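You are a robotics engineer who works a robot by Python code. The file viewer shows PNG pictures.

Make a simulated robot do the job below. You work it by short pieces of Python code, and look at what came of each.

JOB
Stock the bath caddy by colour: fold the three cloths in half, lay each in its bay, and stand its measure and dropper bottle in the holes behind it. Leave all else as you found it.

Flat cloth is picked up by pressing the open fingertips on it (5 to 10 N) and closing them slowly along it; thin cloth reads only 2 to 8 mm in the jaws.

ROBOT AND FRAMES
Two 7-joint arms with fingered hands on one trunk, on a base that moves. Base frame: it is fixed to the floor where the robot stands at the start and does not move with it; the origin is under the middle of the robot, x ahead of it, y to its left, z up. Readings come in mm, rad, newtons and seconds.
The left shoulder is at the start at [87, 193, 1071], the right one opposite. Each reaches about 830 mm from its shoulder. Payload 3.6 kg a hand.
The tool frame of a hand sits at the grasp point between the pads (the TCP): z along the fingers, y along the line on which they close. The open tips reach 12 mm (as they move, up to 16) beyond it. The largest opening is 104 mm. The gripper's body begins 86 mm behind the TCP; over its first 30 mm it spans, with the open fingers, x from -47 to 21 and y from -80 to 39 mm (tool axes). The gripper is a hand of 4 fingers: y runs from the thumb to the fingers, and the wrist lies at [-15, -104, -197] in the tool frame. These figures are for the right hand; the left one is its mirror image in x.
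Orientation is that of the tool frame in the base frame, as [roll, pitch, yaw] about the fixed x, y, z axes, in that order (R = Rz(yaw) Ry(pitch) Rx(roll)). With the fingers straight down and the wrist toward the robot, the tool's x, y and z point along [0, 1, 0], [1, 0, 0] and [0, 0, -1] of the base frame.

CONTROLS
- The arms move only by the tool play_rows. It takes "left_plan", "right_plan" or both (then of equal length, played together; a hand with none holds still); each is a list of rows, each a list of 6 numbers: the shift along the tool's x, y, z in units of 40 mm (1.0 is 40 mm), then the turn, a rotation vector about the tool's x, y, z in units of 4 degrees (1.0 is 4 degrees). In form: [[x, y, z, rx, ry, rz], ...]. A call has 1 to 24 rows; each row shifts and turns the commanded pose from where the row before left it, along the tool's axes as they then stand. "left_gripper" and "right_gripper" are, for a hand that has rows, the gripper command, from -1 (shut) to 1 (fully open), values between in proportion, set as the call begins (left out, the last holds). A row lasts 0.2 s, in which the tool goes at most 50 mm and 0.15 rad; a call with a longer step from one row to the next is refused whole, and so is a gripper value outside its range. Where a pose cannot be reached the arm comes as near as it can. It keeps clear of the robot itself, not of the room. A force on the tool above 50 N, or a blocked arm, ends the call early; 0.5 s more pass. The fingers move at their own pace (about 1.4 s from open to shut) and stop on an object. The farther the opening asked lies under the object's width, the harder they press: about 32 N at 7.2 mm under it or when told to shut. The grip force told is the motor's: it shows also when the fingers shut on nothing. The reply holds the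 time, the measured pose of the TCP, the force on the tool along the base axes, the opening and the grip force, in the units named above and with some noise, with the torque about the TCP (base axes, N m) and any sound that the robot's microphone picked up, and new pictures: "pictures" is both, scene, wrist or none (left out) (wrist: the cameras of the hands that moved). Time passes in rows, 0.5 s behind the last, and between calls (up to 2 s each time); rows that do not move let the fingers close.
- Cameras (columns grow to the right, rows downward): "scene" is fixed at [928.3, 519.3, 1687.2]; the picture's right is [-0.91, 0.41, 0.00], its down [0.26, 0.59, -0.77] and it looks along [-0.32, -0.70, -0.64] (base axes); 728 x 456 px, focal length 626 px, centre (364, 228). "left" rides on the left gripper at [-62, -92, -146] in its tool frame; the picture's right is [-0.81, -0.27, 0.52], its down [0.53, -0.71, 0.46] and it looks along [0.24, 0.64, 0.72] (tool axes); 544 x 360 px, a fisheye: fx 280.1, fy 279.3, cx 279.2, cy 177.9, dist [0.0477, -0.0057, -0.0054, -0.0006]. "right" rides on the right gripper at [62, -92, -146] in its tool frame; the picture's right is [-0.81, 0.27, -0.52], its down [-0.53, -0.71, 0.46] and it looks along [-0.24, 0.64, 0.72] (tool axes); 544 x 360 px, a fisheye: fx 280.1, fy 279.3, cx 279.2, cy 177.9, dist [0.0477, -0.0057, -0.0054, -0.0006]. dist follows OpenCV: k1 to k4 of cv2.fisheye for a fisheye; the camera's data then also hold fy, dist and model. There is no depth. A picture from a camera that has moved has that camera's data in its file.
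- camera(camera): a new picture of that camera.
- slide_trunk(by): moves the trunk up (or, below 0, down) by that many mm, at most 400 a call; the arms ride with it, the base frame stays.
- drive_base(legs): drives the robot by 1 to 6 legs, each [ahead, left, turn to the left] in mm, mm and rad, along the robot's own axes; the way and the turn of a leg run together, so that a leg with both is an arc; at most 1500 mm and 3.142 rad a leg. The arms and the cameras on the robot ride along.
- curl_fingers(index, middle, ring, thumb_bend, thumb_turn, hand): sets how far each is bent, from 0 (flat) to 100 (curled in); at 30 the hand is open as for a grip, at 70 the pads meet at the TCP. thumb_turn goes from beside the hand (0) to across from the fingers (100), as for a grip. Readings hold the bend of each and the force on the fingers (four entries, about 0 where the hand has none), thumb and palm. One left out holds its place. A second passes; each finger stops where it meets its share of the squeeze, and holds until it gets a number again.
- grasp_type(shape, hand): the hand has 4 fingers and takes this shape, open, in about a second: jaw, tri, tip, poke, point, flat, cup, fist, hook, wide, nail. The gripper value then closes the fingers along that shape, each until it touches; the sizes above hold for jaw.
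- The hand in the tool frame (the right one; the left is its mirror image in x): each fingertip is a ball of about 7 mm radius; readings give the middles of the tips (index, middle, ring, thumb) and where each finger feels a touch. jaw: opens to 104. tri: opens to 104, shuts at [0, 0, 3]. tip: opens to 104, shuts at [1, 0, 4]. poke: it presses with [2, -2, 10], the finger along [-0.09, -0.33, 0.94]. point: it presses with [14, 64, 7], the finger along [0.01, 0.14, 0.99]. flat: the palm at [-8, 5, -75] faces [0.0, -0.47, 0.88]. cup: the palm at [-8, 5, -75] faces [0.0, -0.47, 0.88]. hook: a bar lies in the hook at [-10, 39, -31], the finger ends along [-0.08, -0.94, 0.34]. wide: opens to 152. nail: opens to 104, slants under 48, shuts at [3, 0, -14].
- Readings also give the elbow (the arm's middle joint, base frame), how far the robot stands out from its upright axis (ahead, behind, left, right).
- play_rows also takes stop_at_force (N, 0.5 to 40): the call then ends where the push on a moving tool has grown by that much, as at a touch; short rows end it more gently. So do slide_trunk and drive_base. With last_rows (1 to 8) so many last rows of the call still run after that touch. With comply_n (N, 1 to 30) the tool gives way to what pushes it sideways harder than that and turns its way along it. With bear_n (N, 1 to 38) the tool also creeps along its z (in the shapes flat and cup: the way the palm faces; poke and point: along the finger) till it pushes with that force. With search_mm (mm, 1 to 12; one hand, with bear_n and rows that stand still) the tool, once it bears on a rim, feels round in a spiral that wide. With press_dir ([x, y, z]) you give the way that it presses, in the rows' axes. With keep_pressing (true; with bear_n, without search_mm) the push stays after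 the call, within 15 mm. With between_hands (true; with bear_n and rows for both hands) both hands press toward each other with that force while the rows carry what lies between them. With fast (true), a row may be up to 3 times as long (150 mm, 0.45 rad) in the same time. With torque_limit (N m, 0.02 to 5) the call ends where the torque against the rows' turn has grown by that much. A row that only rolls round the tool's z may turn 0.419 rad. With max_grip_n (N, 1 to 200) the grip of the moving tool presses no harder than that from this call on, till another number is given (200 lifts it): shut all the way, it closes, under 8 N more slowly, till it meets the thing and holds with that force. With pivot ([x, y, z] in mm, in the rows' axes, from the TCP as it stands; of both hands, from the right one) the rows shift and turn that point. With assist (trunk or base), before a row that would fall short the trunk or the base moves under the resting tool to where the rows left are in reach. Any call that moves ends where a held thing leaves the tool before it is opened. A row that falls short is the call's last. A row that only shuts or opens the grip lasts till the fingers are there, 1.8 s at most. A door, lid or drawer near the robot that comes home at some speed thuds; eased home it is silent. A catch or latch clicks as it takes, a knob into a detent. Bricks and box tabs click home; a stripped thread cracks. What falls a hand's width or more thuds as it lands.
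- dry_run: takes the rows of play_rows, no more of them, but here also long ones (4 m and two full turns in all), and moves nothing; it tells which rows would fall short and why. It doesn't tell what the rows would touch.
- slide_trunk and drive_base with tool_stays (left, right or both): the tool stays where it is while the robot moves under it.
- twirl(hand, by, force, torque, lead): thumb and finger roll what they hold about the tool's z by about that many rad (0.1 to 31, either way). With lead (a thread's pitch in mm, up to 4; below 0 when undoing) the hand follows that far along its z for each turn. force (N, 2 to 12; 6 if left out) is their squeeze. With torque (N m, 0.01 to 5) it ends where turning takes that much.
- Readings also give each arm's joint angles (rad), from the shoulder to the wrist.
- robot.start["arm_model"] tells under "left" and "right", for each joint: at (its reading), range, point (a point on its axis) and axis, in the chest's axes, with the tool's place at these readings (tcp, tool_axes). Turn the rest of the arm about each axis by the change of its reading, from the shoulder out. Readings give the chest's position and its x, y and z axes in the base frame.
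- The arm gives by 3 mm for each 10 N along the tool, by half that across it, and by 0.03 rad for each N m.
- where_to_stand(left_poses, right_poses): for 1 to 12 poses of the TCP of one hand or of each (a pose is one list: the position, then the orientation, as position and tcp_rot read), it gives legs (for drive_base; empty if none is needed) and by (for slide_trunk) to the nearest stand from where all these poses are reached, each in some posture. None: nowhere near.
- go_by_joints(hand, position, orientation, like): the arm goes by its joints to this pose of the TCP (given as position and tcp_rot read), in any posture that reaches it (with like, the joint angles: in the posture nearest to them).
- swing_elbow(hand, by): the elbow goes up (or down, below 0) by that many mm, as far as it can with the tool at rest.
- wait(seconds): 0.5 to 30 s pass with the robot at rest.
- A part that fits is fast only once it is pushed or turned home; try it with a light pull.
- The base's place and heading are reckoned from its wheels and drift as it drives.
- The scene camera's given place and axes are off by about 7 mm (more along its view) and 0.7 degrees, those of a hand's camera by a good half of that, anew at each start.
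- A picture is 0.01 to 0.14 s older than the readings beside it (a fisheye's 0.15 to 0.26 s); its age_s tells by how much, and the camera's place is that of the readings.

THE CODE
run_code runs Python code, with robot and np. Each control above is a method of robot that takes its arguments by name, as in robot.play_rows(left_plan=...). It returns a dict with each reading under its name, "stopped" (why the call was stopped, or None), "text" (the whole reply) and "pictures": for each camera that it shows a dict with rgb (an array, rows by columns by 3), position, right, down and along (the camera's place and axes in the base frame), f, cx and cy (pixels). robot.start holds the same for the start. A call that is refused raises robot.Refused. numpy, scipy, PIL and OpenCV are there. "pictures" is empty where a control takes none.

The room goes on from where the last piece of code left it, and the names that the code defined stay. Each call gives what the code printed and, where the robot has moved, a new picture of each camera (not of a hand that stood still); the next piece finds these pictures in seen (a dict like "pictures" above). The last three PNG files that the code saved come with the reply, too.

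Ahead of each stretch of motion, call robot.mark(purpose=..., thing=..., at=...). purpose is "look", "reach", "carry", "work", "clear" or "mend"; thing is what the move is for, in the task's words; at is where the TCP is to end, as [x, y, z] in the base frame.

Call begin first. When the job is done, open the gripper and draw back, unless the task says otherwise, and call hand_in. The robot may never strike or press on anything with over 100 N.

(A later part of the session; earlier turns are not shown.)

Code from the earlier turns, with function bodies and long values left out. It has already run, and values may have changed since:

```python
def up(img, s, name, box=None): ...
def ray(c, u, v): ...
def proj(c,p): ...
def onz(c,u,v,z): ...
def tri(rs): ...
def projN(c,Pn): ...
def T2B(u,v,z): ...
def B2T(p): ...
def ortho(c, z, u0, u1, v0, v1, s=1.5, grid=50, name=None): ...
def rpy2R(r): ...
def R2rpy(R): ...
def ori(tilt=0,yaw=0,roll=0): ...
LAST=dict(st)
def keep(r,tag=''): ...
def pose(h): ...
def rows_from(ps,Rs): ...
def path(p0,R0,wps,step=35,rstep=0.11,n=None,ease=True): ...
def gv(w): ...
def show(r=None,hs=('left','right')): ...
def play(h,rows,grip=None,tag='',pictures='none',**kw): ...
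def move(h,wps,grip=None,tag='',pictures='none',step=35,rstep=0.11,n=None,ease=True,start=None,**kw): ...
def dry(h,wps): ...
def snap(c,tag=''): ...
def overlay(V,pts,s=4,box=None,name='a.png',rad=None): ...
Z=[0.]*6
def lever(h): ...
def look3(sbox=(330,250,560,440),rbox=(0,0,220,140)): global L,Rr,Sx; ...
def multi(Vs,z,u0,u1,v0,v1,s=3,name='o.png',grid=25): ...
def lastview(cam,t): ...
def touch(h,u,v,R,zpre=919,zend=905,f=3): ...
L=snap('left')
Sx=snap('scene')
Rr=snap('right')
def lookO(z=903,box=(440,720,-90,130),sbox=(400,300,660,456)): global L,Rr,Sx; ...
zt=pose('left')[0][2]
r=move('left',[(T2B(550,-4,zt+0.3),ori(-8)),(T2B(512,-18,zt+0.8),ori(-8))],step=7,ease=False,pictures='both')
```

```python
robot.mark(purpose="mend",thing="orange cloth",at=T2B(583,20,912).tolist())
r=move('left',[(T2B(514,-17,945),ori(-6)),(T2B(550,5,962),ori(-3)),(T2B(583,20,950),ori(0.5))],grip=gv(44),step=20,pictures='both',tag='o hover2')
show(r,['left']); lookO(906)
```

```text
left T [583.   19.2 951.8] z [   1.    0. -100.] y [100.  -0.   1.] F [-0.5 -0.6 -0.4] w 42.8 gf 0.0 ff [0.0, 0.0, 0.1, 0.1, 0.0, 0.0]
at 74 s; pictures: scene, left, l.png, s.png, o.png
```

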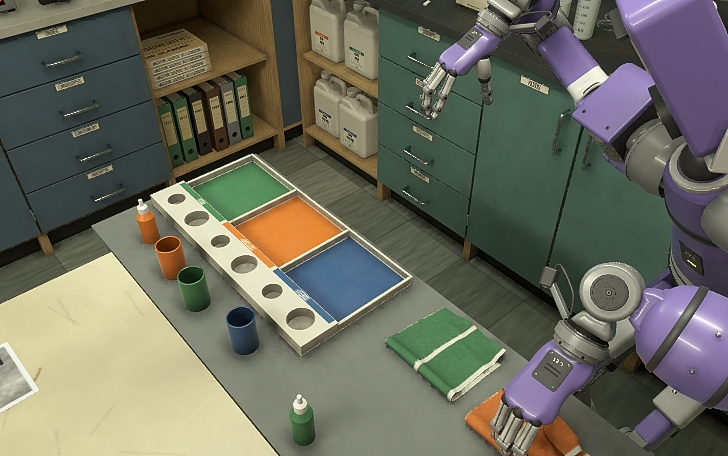

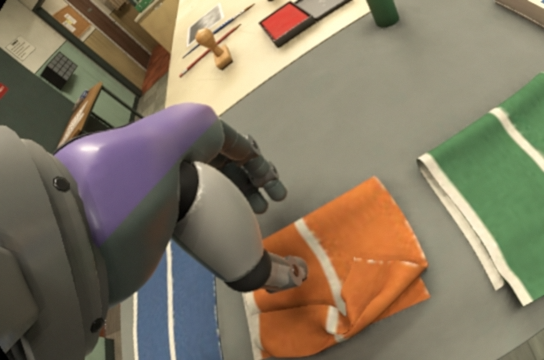

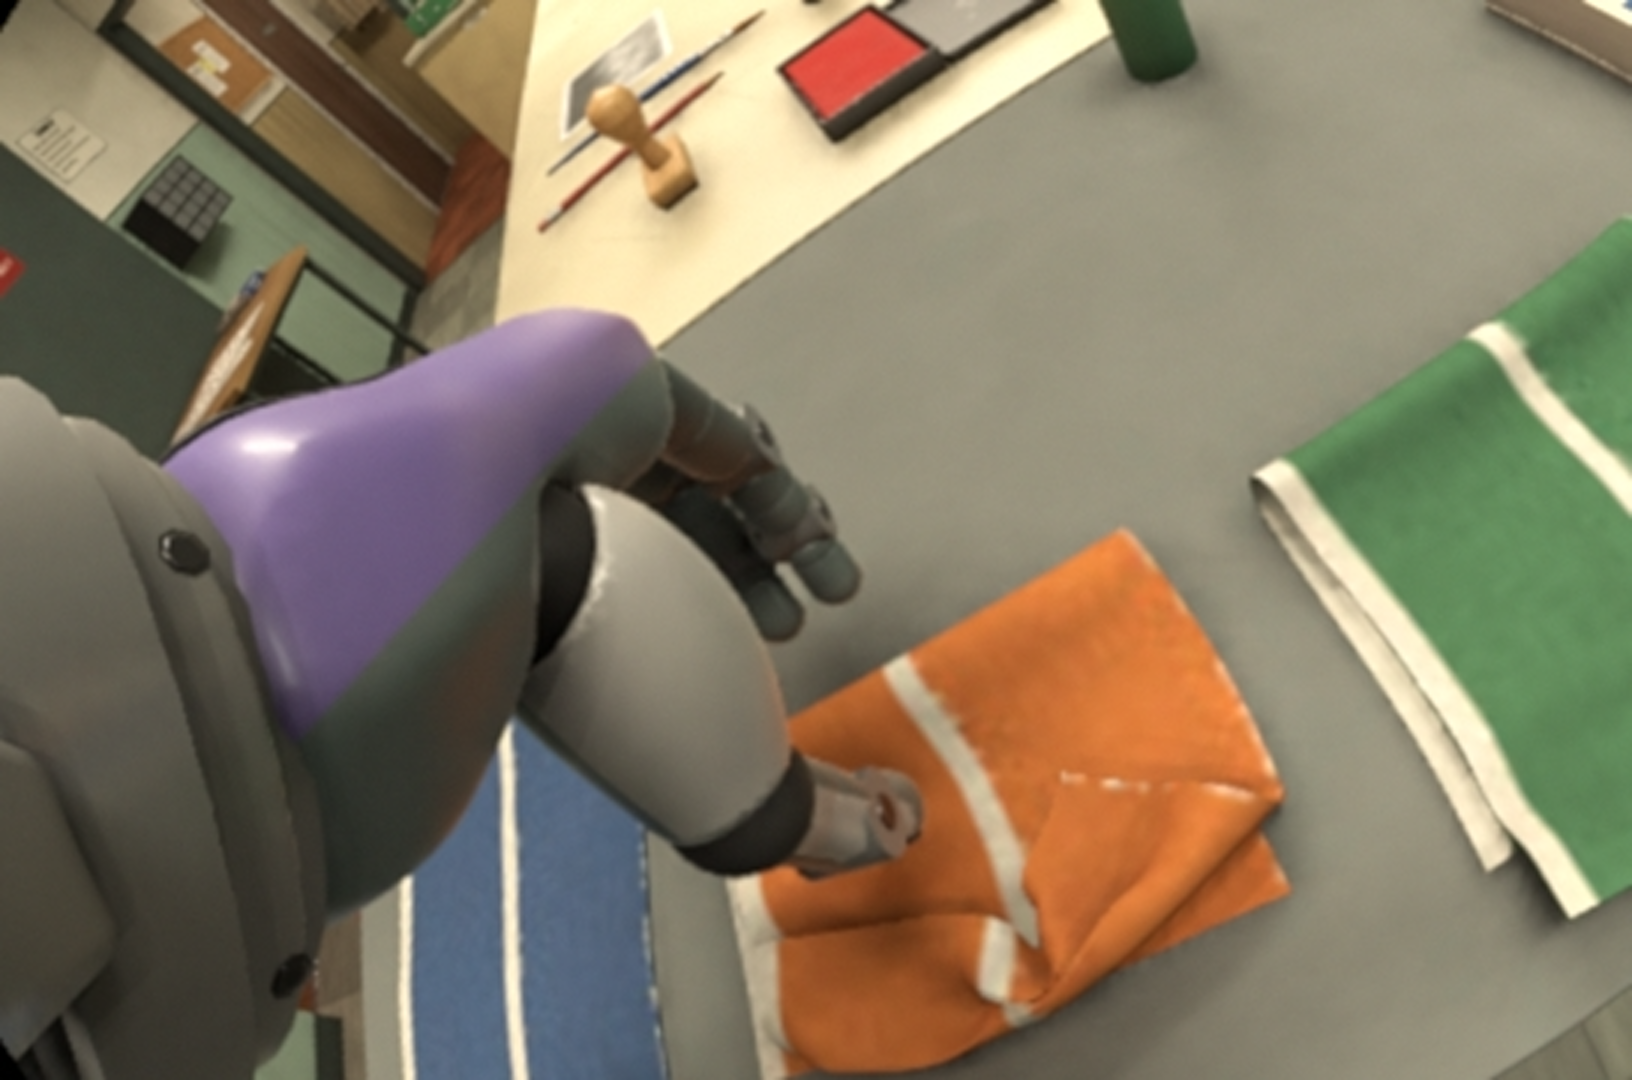

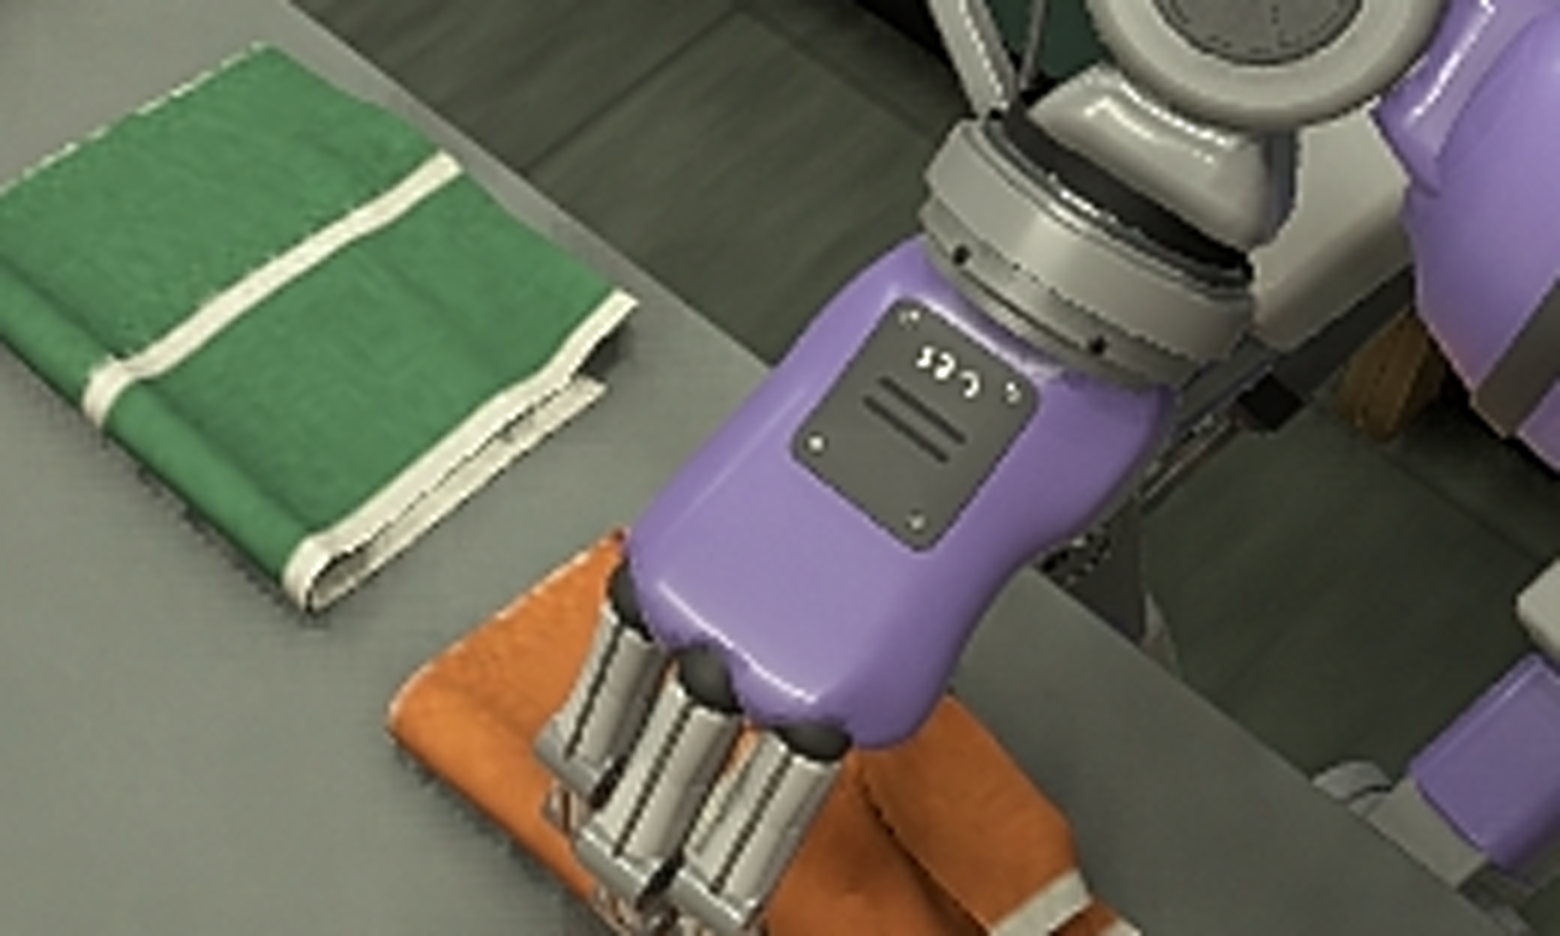

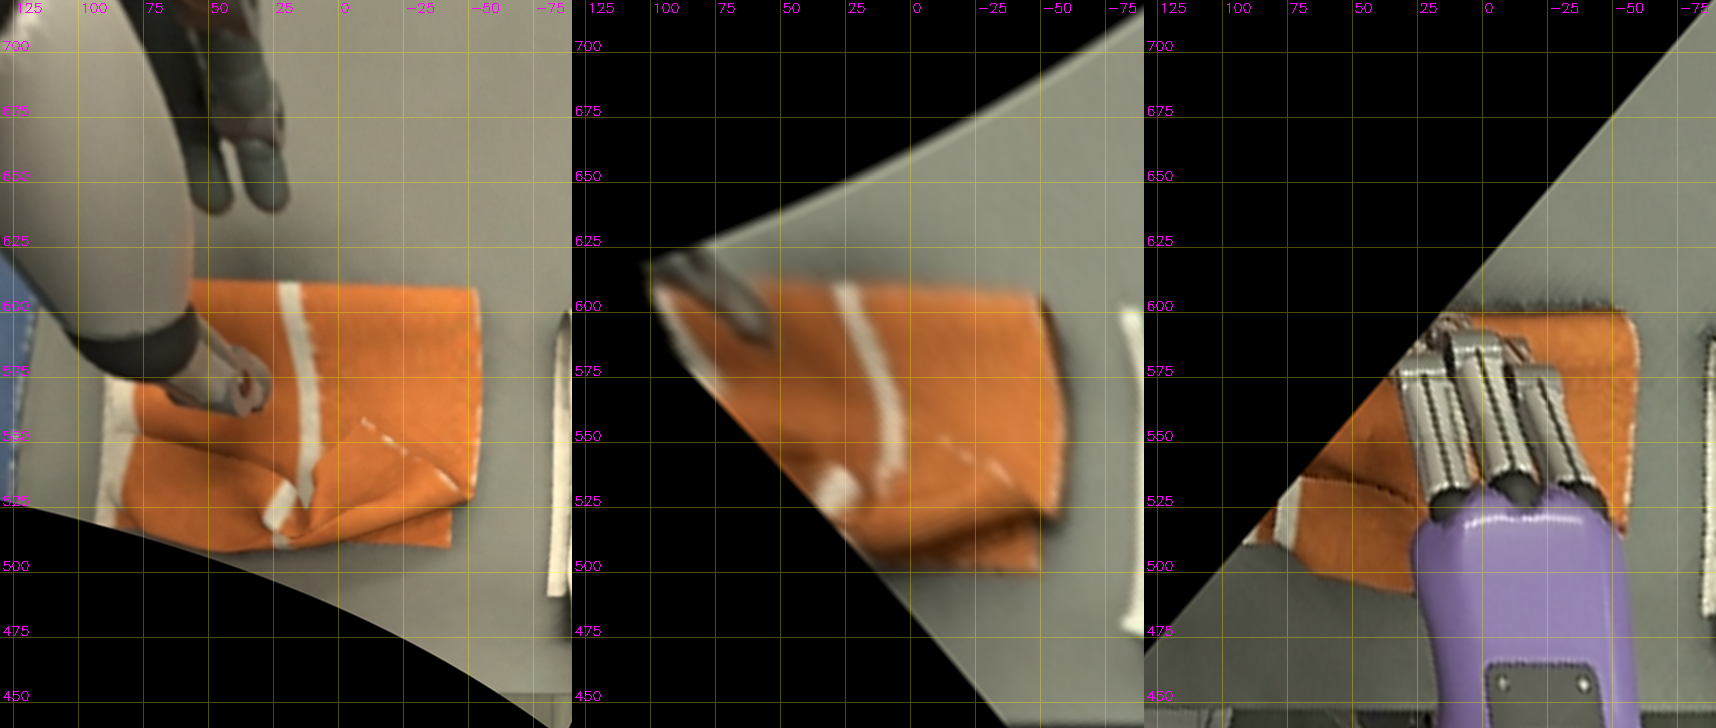

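```python
r=move('left',[(T2B(592,19,921),ori(1.5))],grip=gv(70),step=10,ease=False)
r=move('left',[(T2B(592,19,906),ori(1.5))],step=2.5,ease=False,stop_at_force=1.5,pictures='wrist'); show(r,['left']); print(lever('left'),LAST['left_fingertips'])
up(r['pictures']['left']['rgb'],4,'a.png',(180,100,440,360))
r=play('left',[Z]*3,grip=gv(42),max_grip_n=6,pictures='wrist'); show(r,['left']); print(lever('left'),LAST['left_fingertips'])
L=snap('left'); up(L['rgb'],4,'b.png',(180,100,440,360))
```

```text
STOPPED: stopped in row 5 (left hand): the force on the tool changed by as much as was asked; the commanded pose now lies on the row's line, as far along as the tool got
left T [592.1  21.2 913.7] z [   3.   -0. -100.] y [100.  -0.   3.] F [-0.5  0.4  1.1] w 68.6 gf 0.0 ff [0.0, 0.0, 0.0, 0.0, 0.0, 0.0]
Fz 1.1  ru -48.8 rv -4.4 [[-6.1, 40.2, 3.6], [11.6, 41.7, 3.8], [27.7, 41.2, 0.3], [-0.8, -43.1, 3.4]]
left T [592.   21.1 913.9] z [   3.   -0. -100.] y [100.  -0.   3.] F [-1.1  0.1  0.8] w 42.0 gf 0.1 ff [0.0, 0.1, 0.0, 0.0, 0.1, 0.0]
Fz 0.8  ru -39.5 rv -1.3 [[-6.2, 26.9, 3.3], [11.1, 27.5, 4.2], [28.2, 29.2, 1.0], [0.0, -28.8, 3.1]]
at 79 s; pictures: scene, left, a.png, b.png
```

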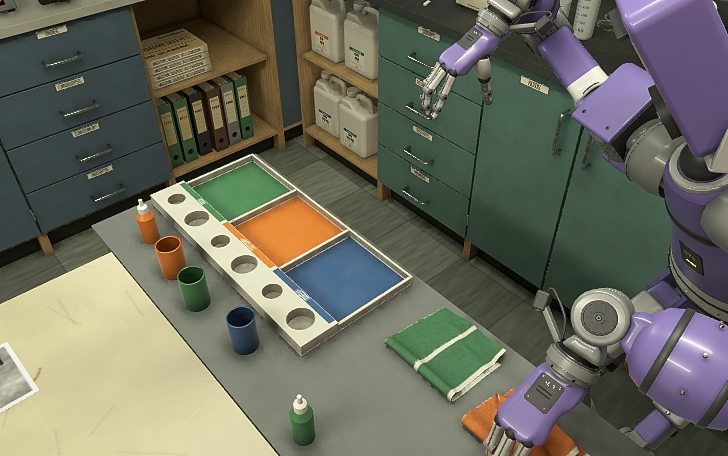

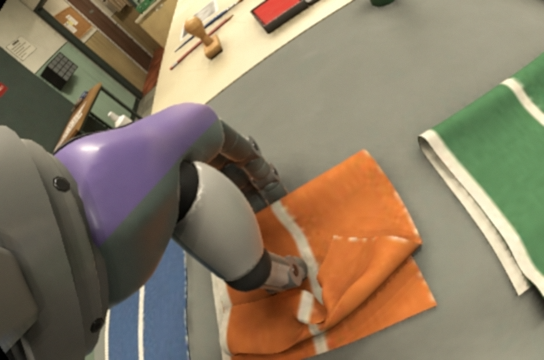

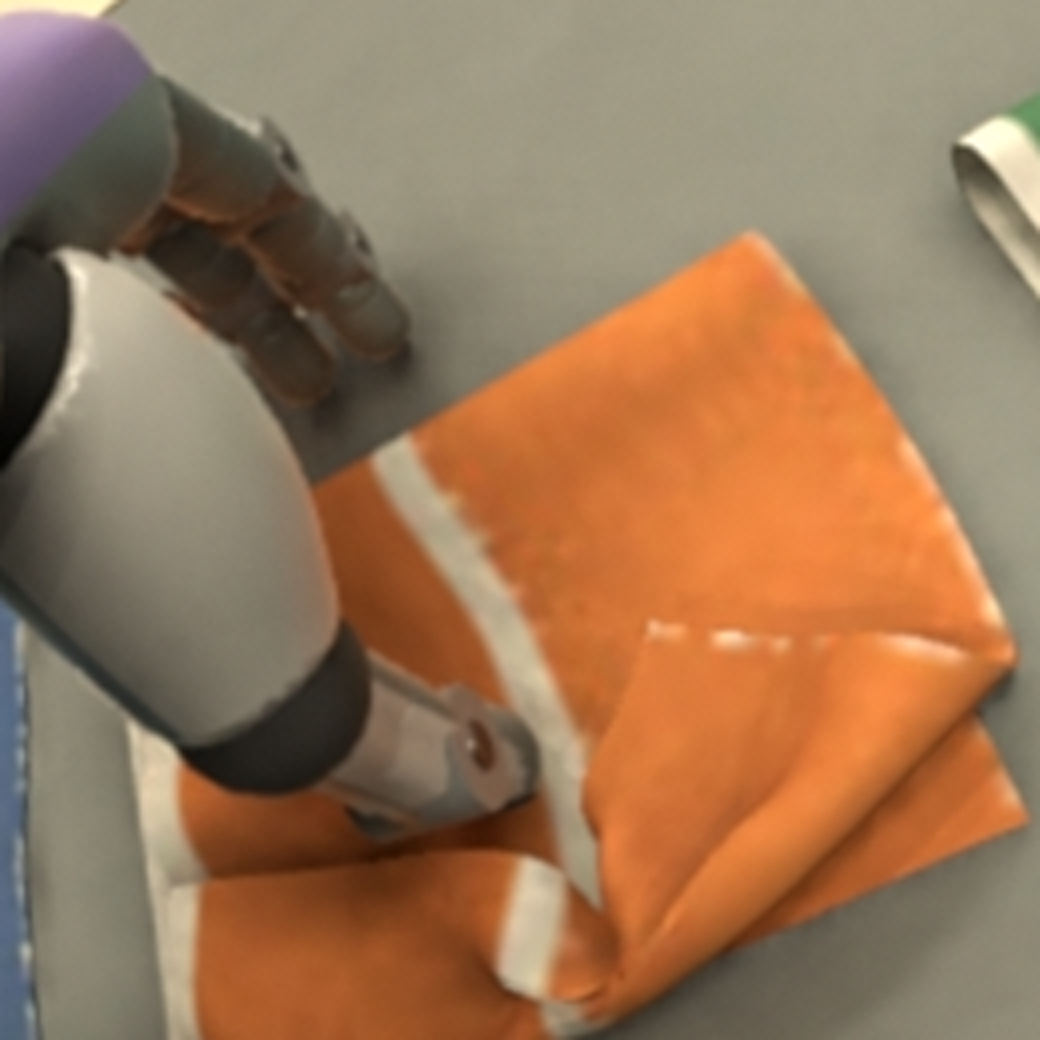

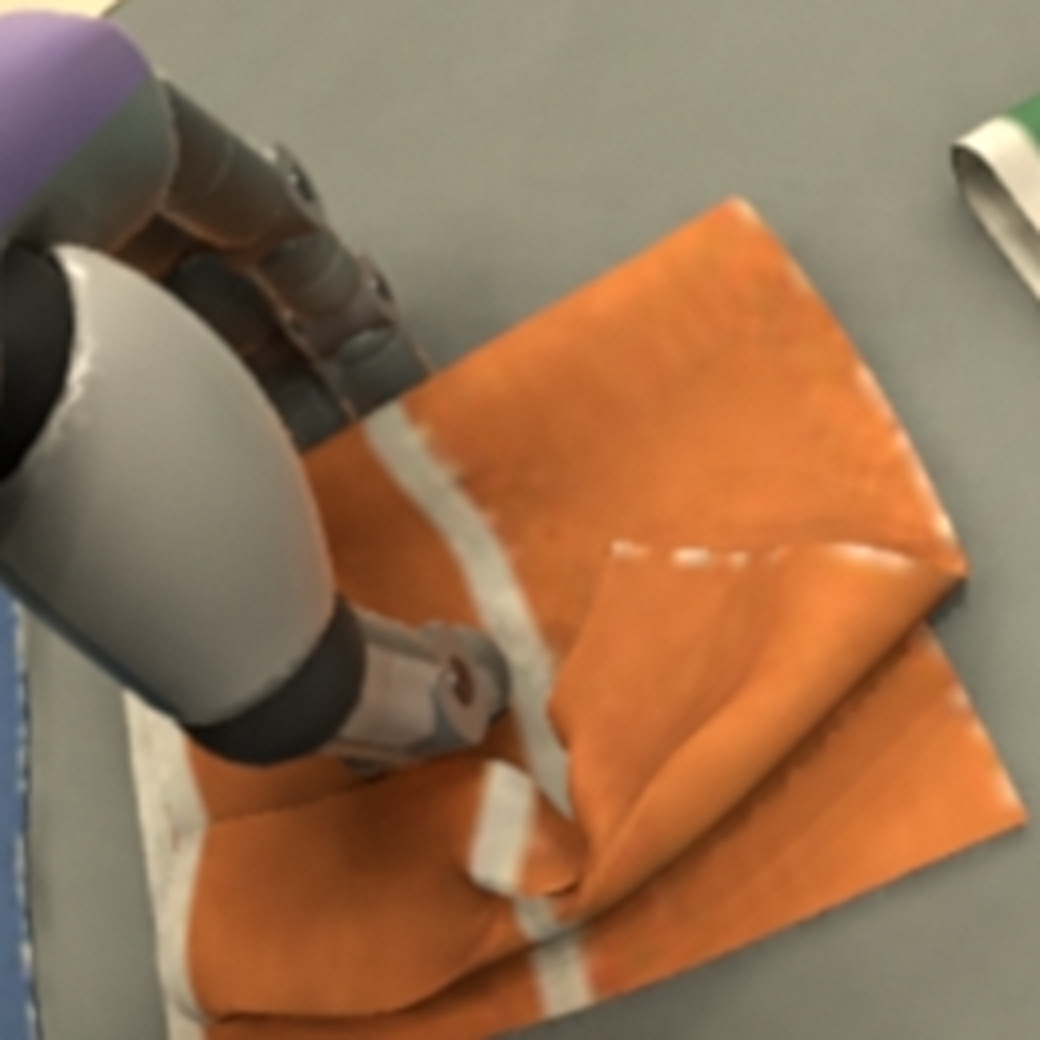

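```python
r=play('left',[Z]*6,grip=-1,max_grip_n=6); show(r,['left']); print(lever('left'),LAST['left_fingertips'])
L=snap('left'); up(L['rgb'],4,'a.png',(180,100,440,360))
r=play('left',[Z]*2,grip=-1,max_grip_n=20); show(r,['left']); print(lever('left'),LAST['left_fingertips'])
L=snap('left'); up(L['rgb'],4,'b.png',(180,100,440,360))
```

```text
left T [592.1  21.2 914.1] z [   2.   -0. -100.] y [100.  -1.   2.] F [-0.  -0.8  3. ] w 0.0 gf 0.1 ff [0.0, 0.0, 0.0, 0.0, 0.0, 0.0]
Fz 3.0  ru -2.2 rv 4.1 [[-6.5, 4.3, 5.3], [11.7, 4.0, 4.1], [27.8, 0.9, 0.6], [-0.1, -10.2, 4.0]]
left T [591.9  19.1 914.4] z [   3.   -0. -100.] y [100.  -0.   3.] F [ 0.2 -0.8  2.1] w 0.0 gf 20.8 ff [0.1, 0.0, 0.0, 0.1, 0.0, 0.1]
Fz 2.1  ru -8.6 rv -12.3 [[-6.1, 3.1, 3.6], [8.0, 0.3, 4.0], [27.4, -0.5, 0.8], [-0.9, -9.5, 3.7]]
at 82 s; pictures: scene, left, a.png, b.png
```

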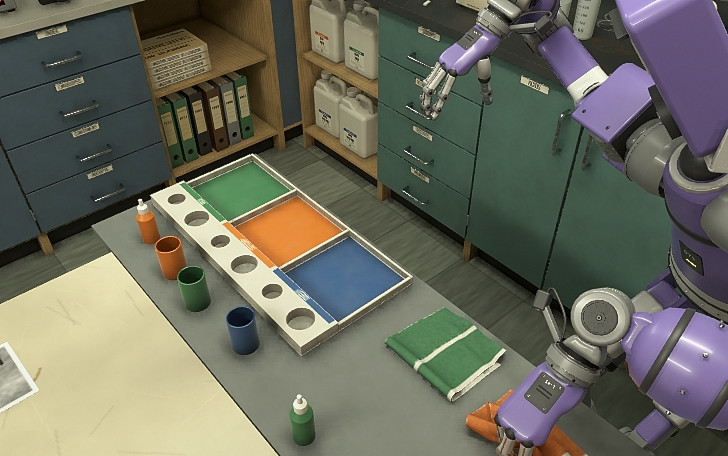

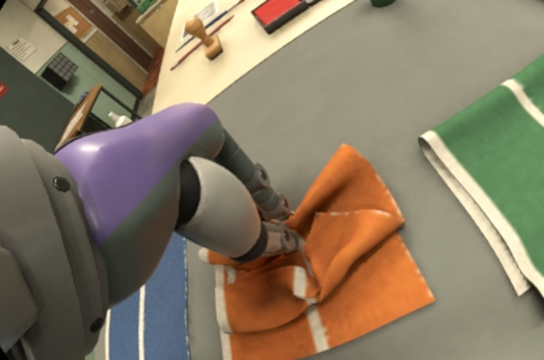

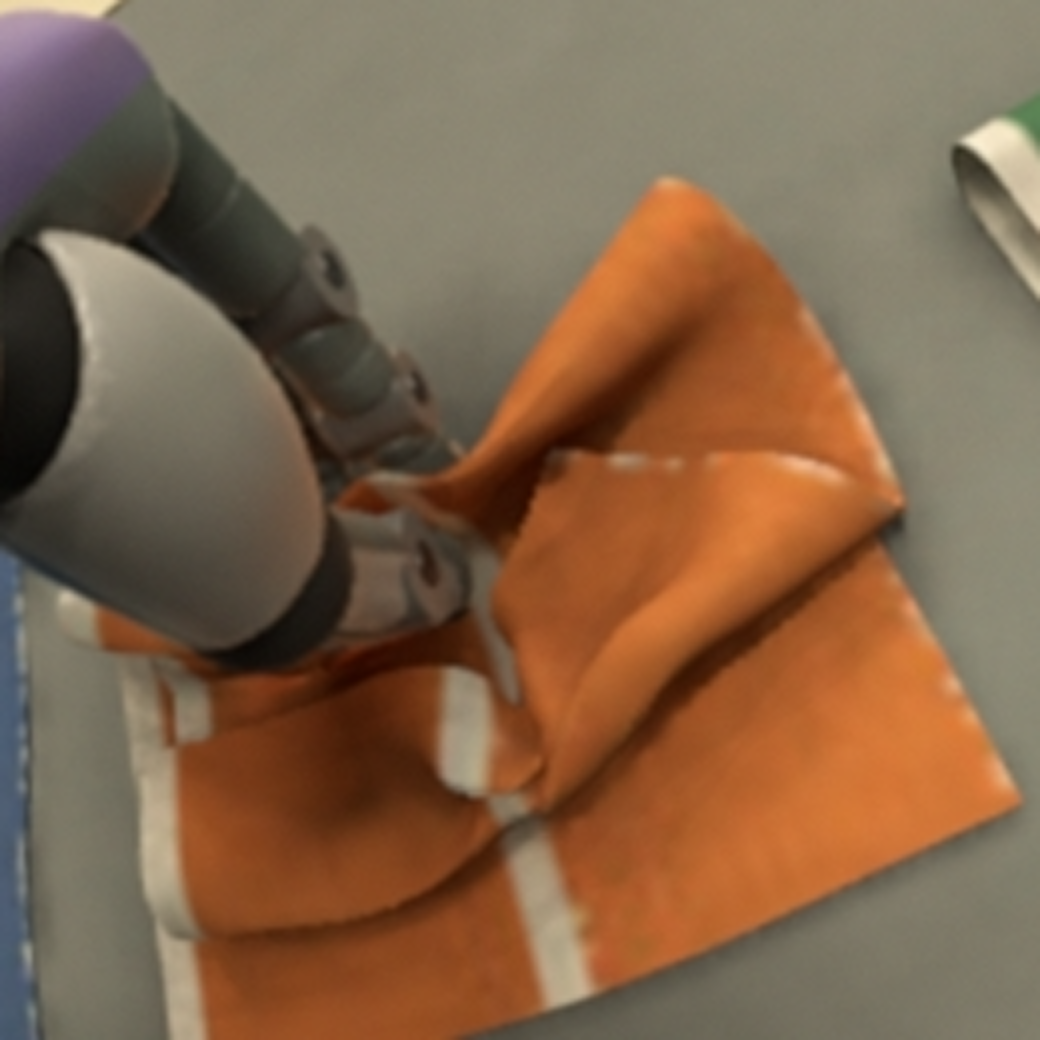

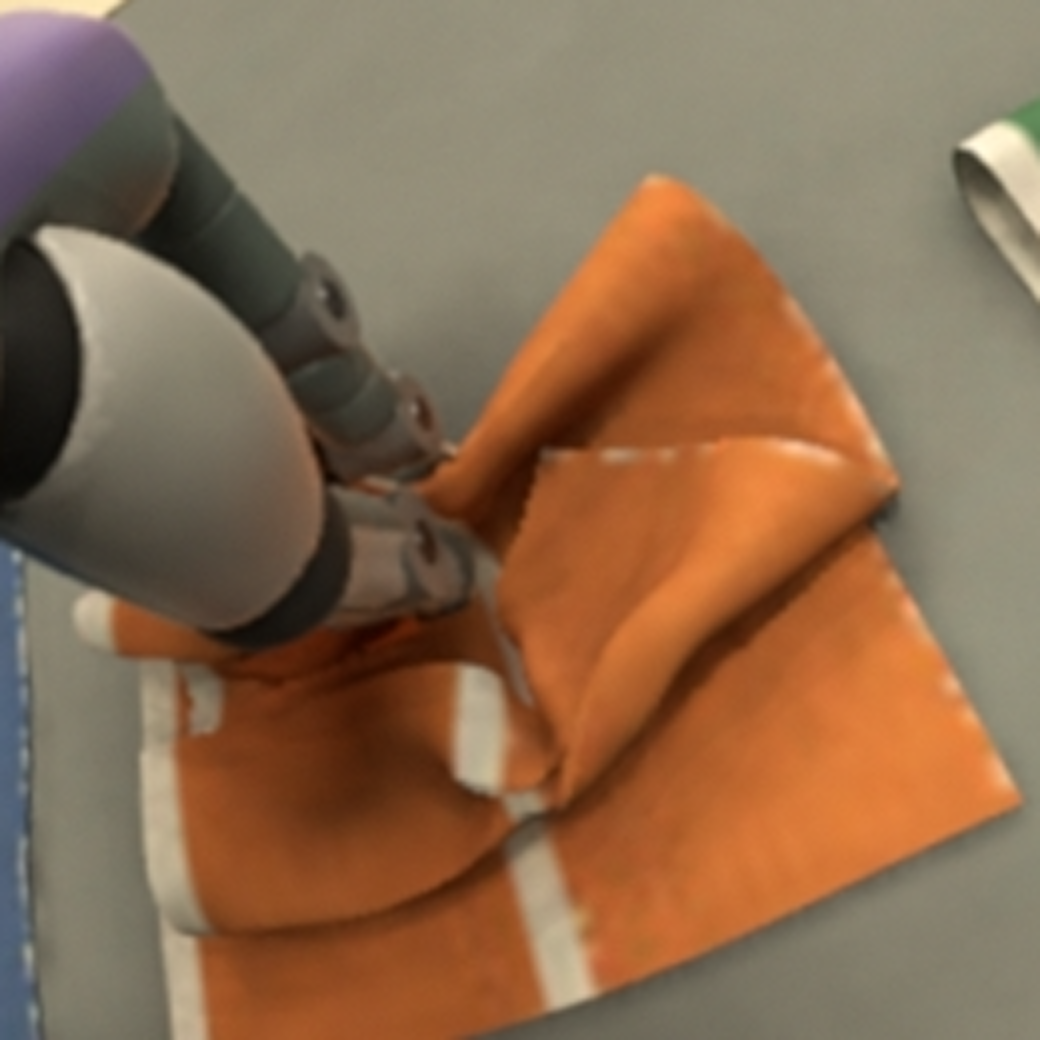

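```python
r=move('left',[(T2B(585,19,950),ori(1)),(T2B(550,20,1010),ori(0)),(T2B(535,20,1052),ori(0))],step=20,pictures='both',tag='o hang')
show(r,['left'])
L=snap('left'); Sx=snap('scene'); Rr=snap('right'); up(L['rgb'],3,'l.png'); up(Sx['rgb'],6,'s.png',(440,280,700,456)); up(Rr['rgb'],6,'r.png',(0,0,160,110))
```

```text
left T [ 535.6   19.  1050.9] z [  -0.    0. -100.] y [100.  -0.  -0.] F [-0.1 -0.5 -1. ] w 0.0 gf 19.9 ff [0.0, 0.0, 0.0, 0.0, 0.0, 0.0]
at 85 s; pictures: scene, left, l.png, s.png, r.png
```

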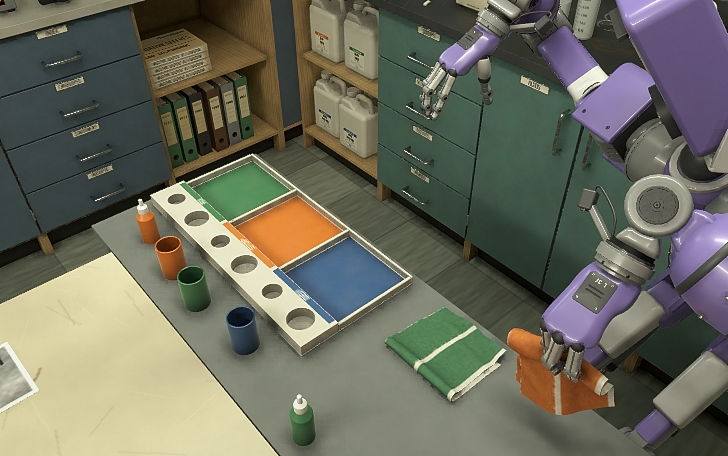

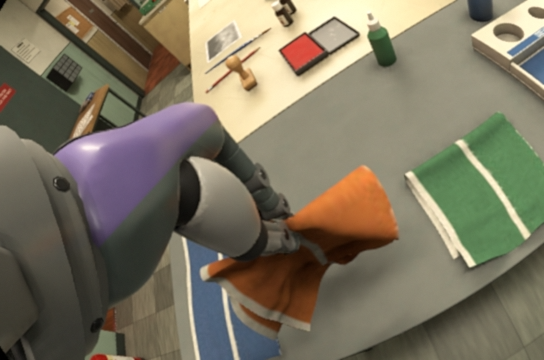

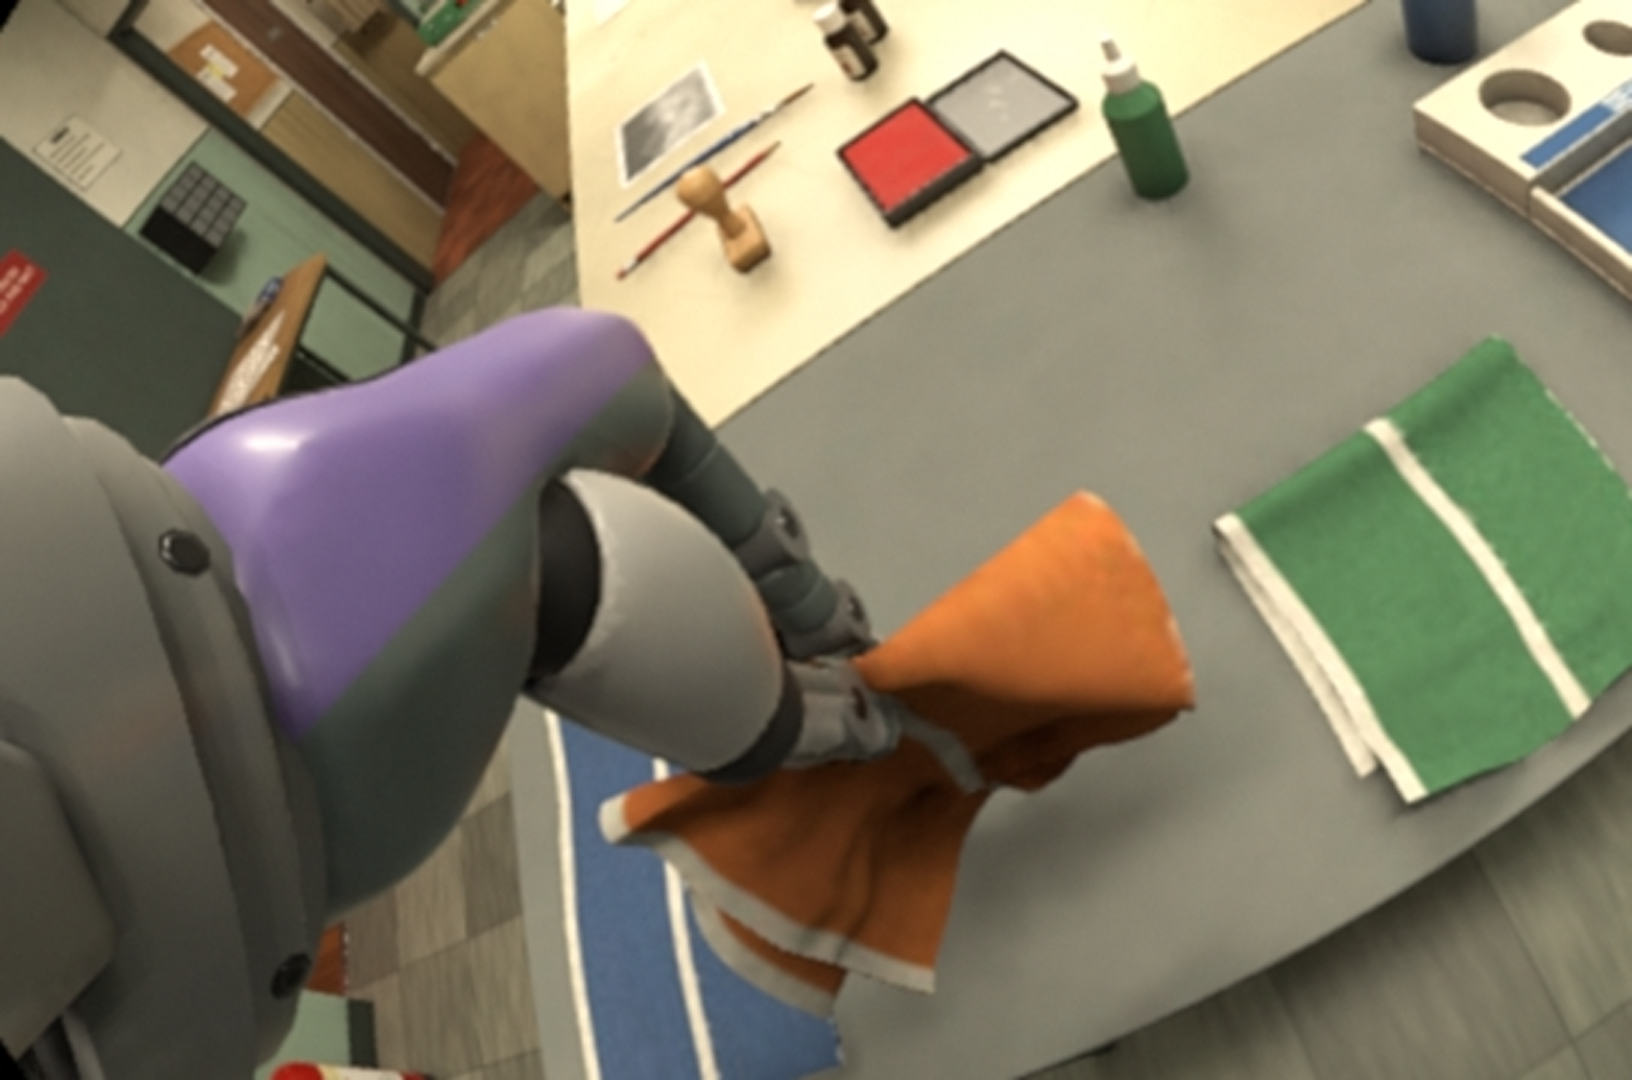

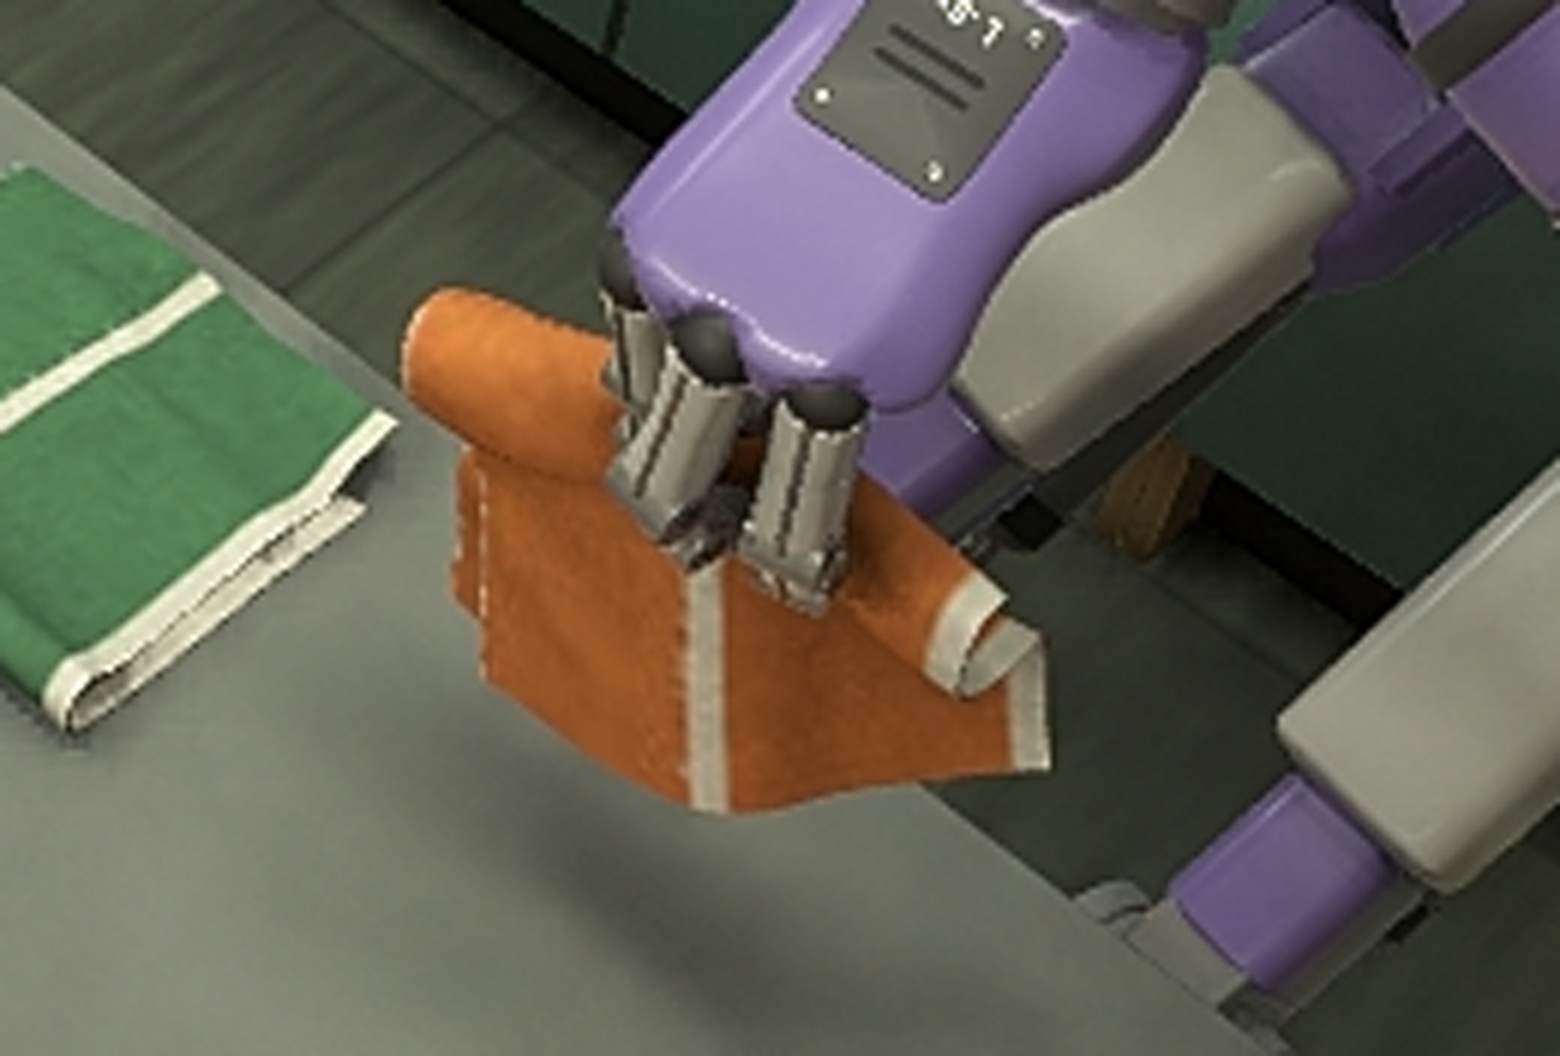

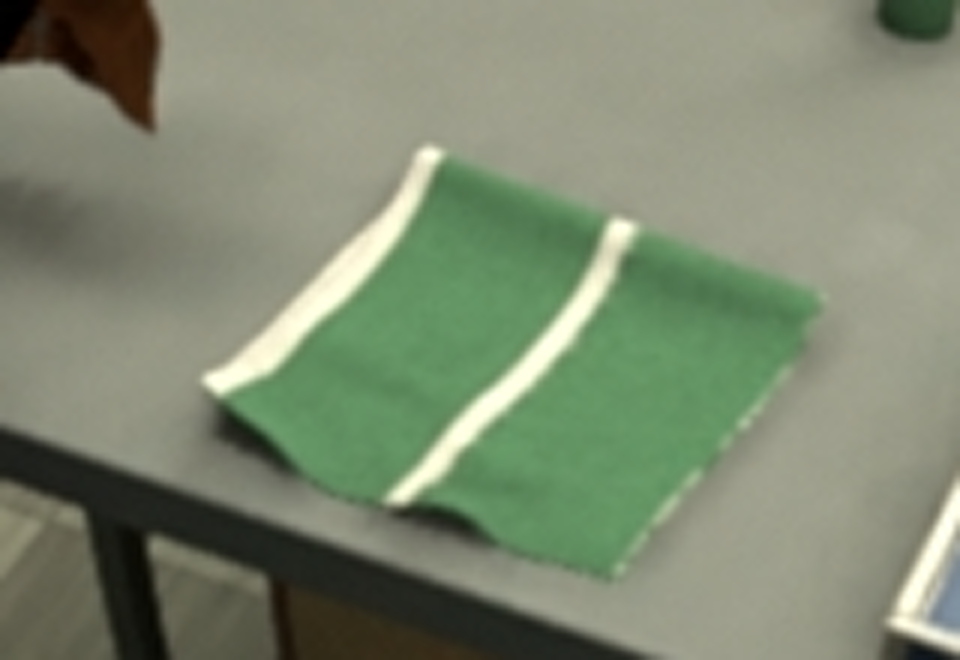

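```python
tc=B2T(pose('left')[0])
for nm,o in {'lower L':[(Sx,440+1050/6,280+768/6),(L,835/3,1015/3)],'upper L?':[(Sx,440+1050/6,280+768/6),(L,933/3,990/3)],'lower R':[(Sx,440+485/6,280+680/6),(Rr,153/6,130/6)],'upper R':[(Sx,440+455/6,280+595/6),(Rr,153/6,130/6)],
  'fold R':[(Sx,440+425/6,280+295/6),(L,1085/3,492/3)],'fold L':[(Sx,440+1000/6,280+600/6),(L,603/3,812/3)]}.items():
    p,e=tri([ray(*x) for x in o]); print(nm,B2T(p)-tc,e)
for z in (930,940,950): print(z,B2T(onz(Sx,440+710/6,280+812/6,z))-tc, B2T(onz(L,933/3,990/3,z))-tc, B2T(onz(L,972/3,790/3,z))-tc)
print(dry('left',[(T2B(495,20,1040),ori(0)),(T2B(560,20,970),ori(-10)),(T2B(610,20,918),ori(-25))]))
```

```text
lower L [-53.1  66.9 -68.9] [3.5, 3.5]
upper L? [-59.4  54.2 -87.1] [15.0, 15.0]
lower R [  -7.6  -42.7 -110.8] [3.8, 3.8]
upper R [ -17.2  -56.  -101.1] [0.1, 0.1]
fold R [  3.4 -68.1  10.3] [1.4, 1.4]
fold L [-10.2  57.7  19.9] [2.7, 2.7]
930 [ -27.5   13.6 -120.9] [ -46.3   55.3 -120.9] [  12.1   16.5 -120.9]
940 [ -20.5   16.3 -110.9] [ -48.    50.9 -110.9] [   8.2   13.6 -110.9]
950 [ -13.5   18.9 -100.9] [ -49.7   46.5 -100.9] [   4.3   10.6 -100.9]
every row is in reach
left fingertips at the last pose, as now bent (base frame): [[582.0, 190.0, 913.0], [576.0, 203.0, 913.0], [571.0, 222.0, 918.0], [569.0, 191.0, 918.0]]
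at 85 s; pictures: scene
```

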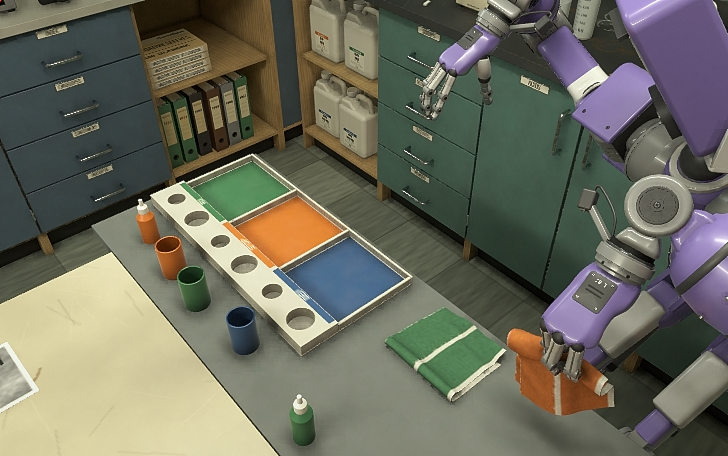

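```python
robot.mark(purpose="work",thing="orange cloth",at=T2B(630,20,920).tolist())
r=move('left',[(T2B(533,20,1018),ori(-3)),(T2B(575,20,968),ori(-14)),(T2B(630,20,922),ori(-28))],step=16,pictures='both',tag='o lay')
show(r,['left']); lookO(904)
```

```text
left T [630.1  21.9 922.8] z [-46.  -0. -89.] y [ 89.   0. -46.] F [ 0.1 -0.4 -0.6] w 0.0 gf 19.8 ff [0.0, 0.0, 0.1, 0.0, 0.0, 0.1]
at 88 s; pictures: scene, left, l.png, s.png, o.png
```

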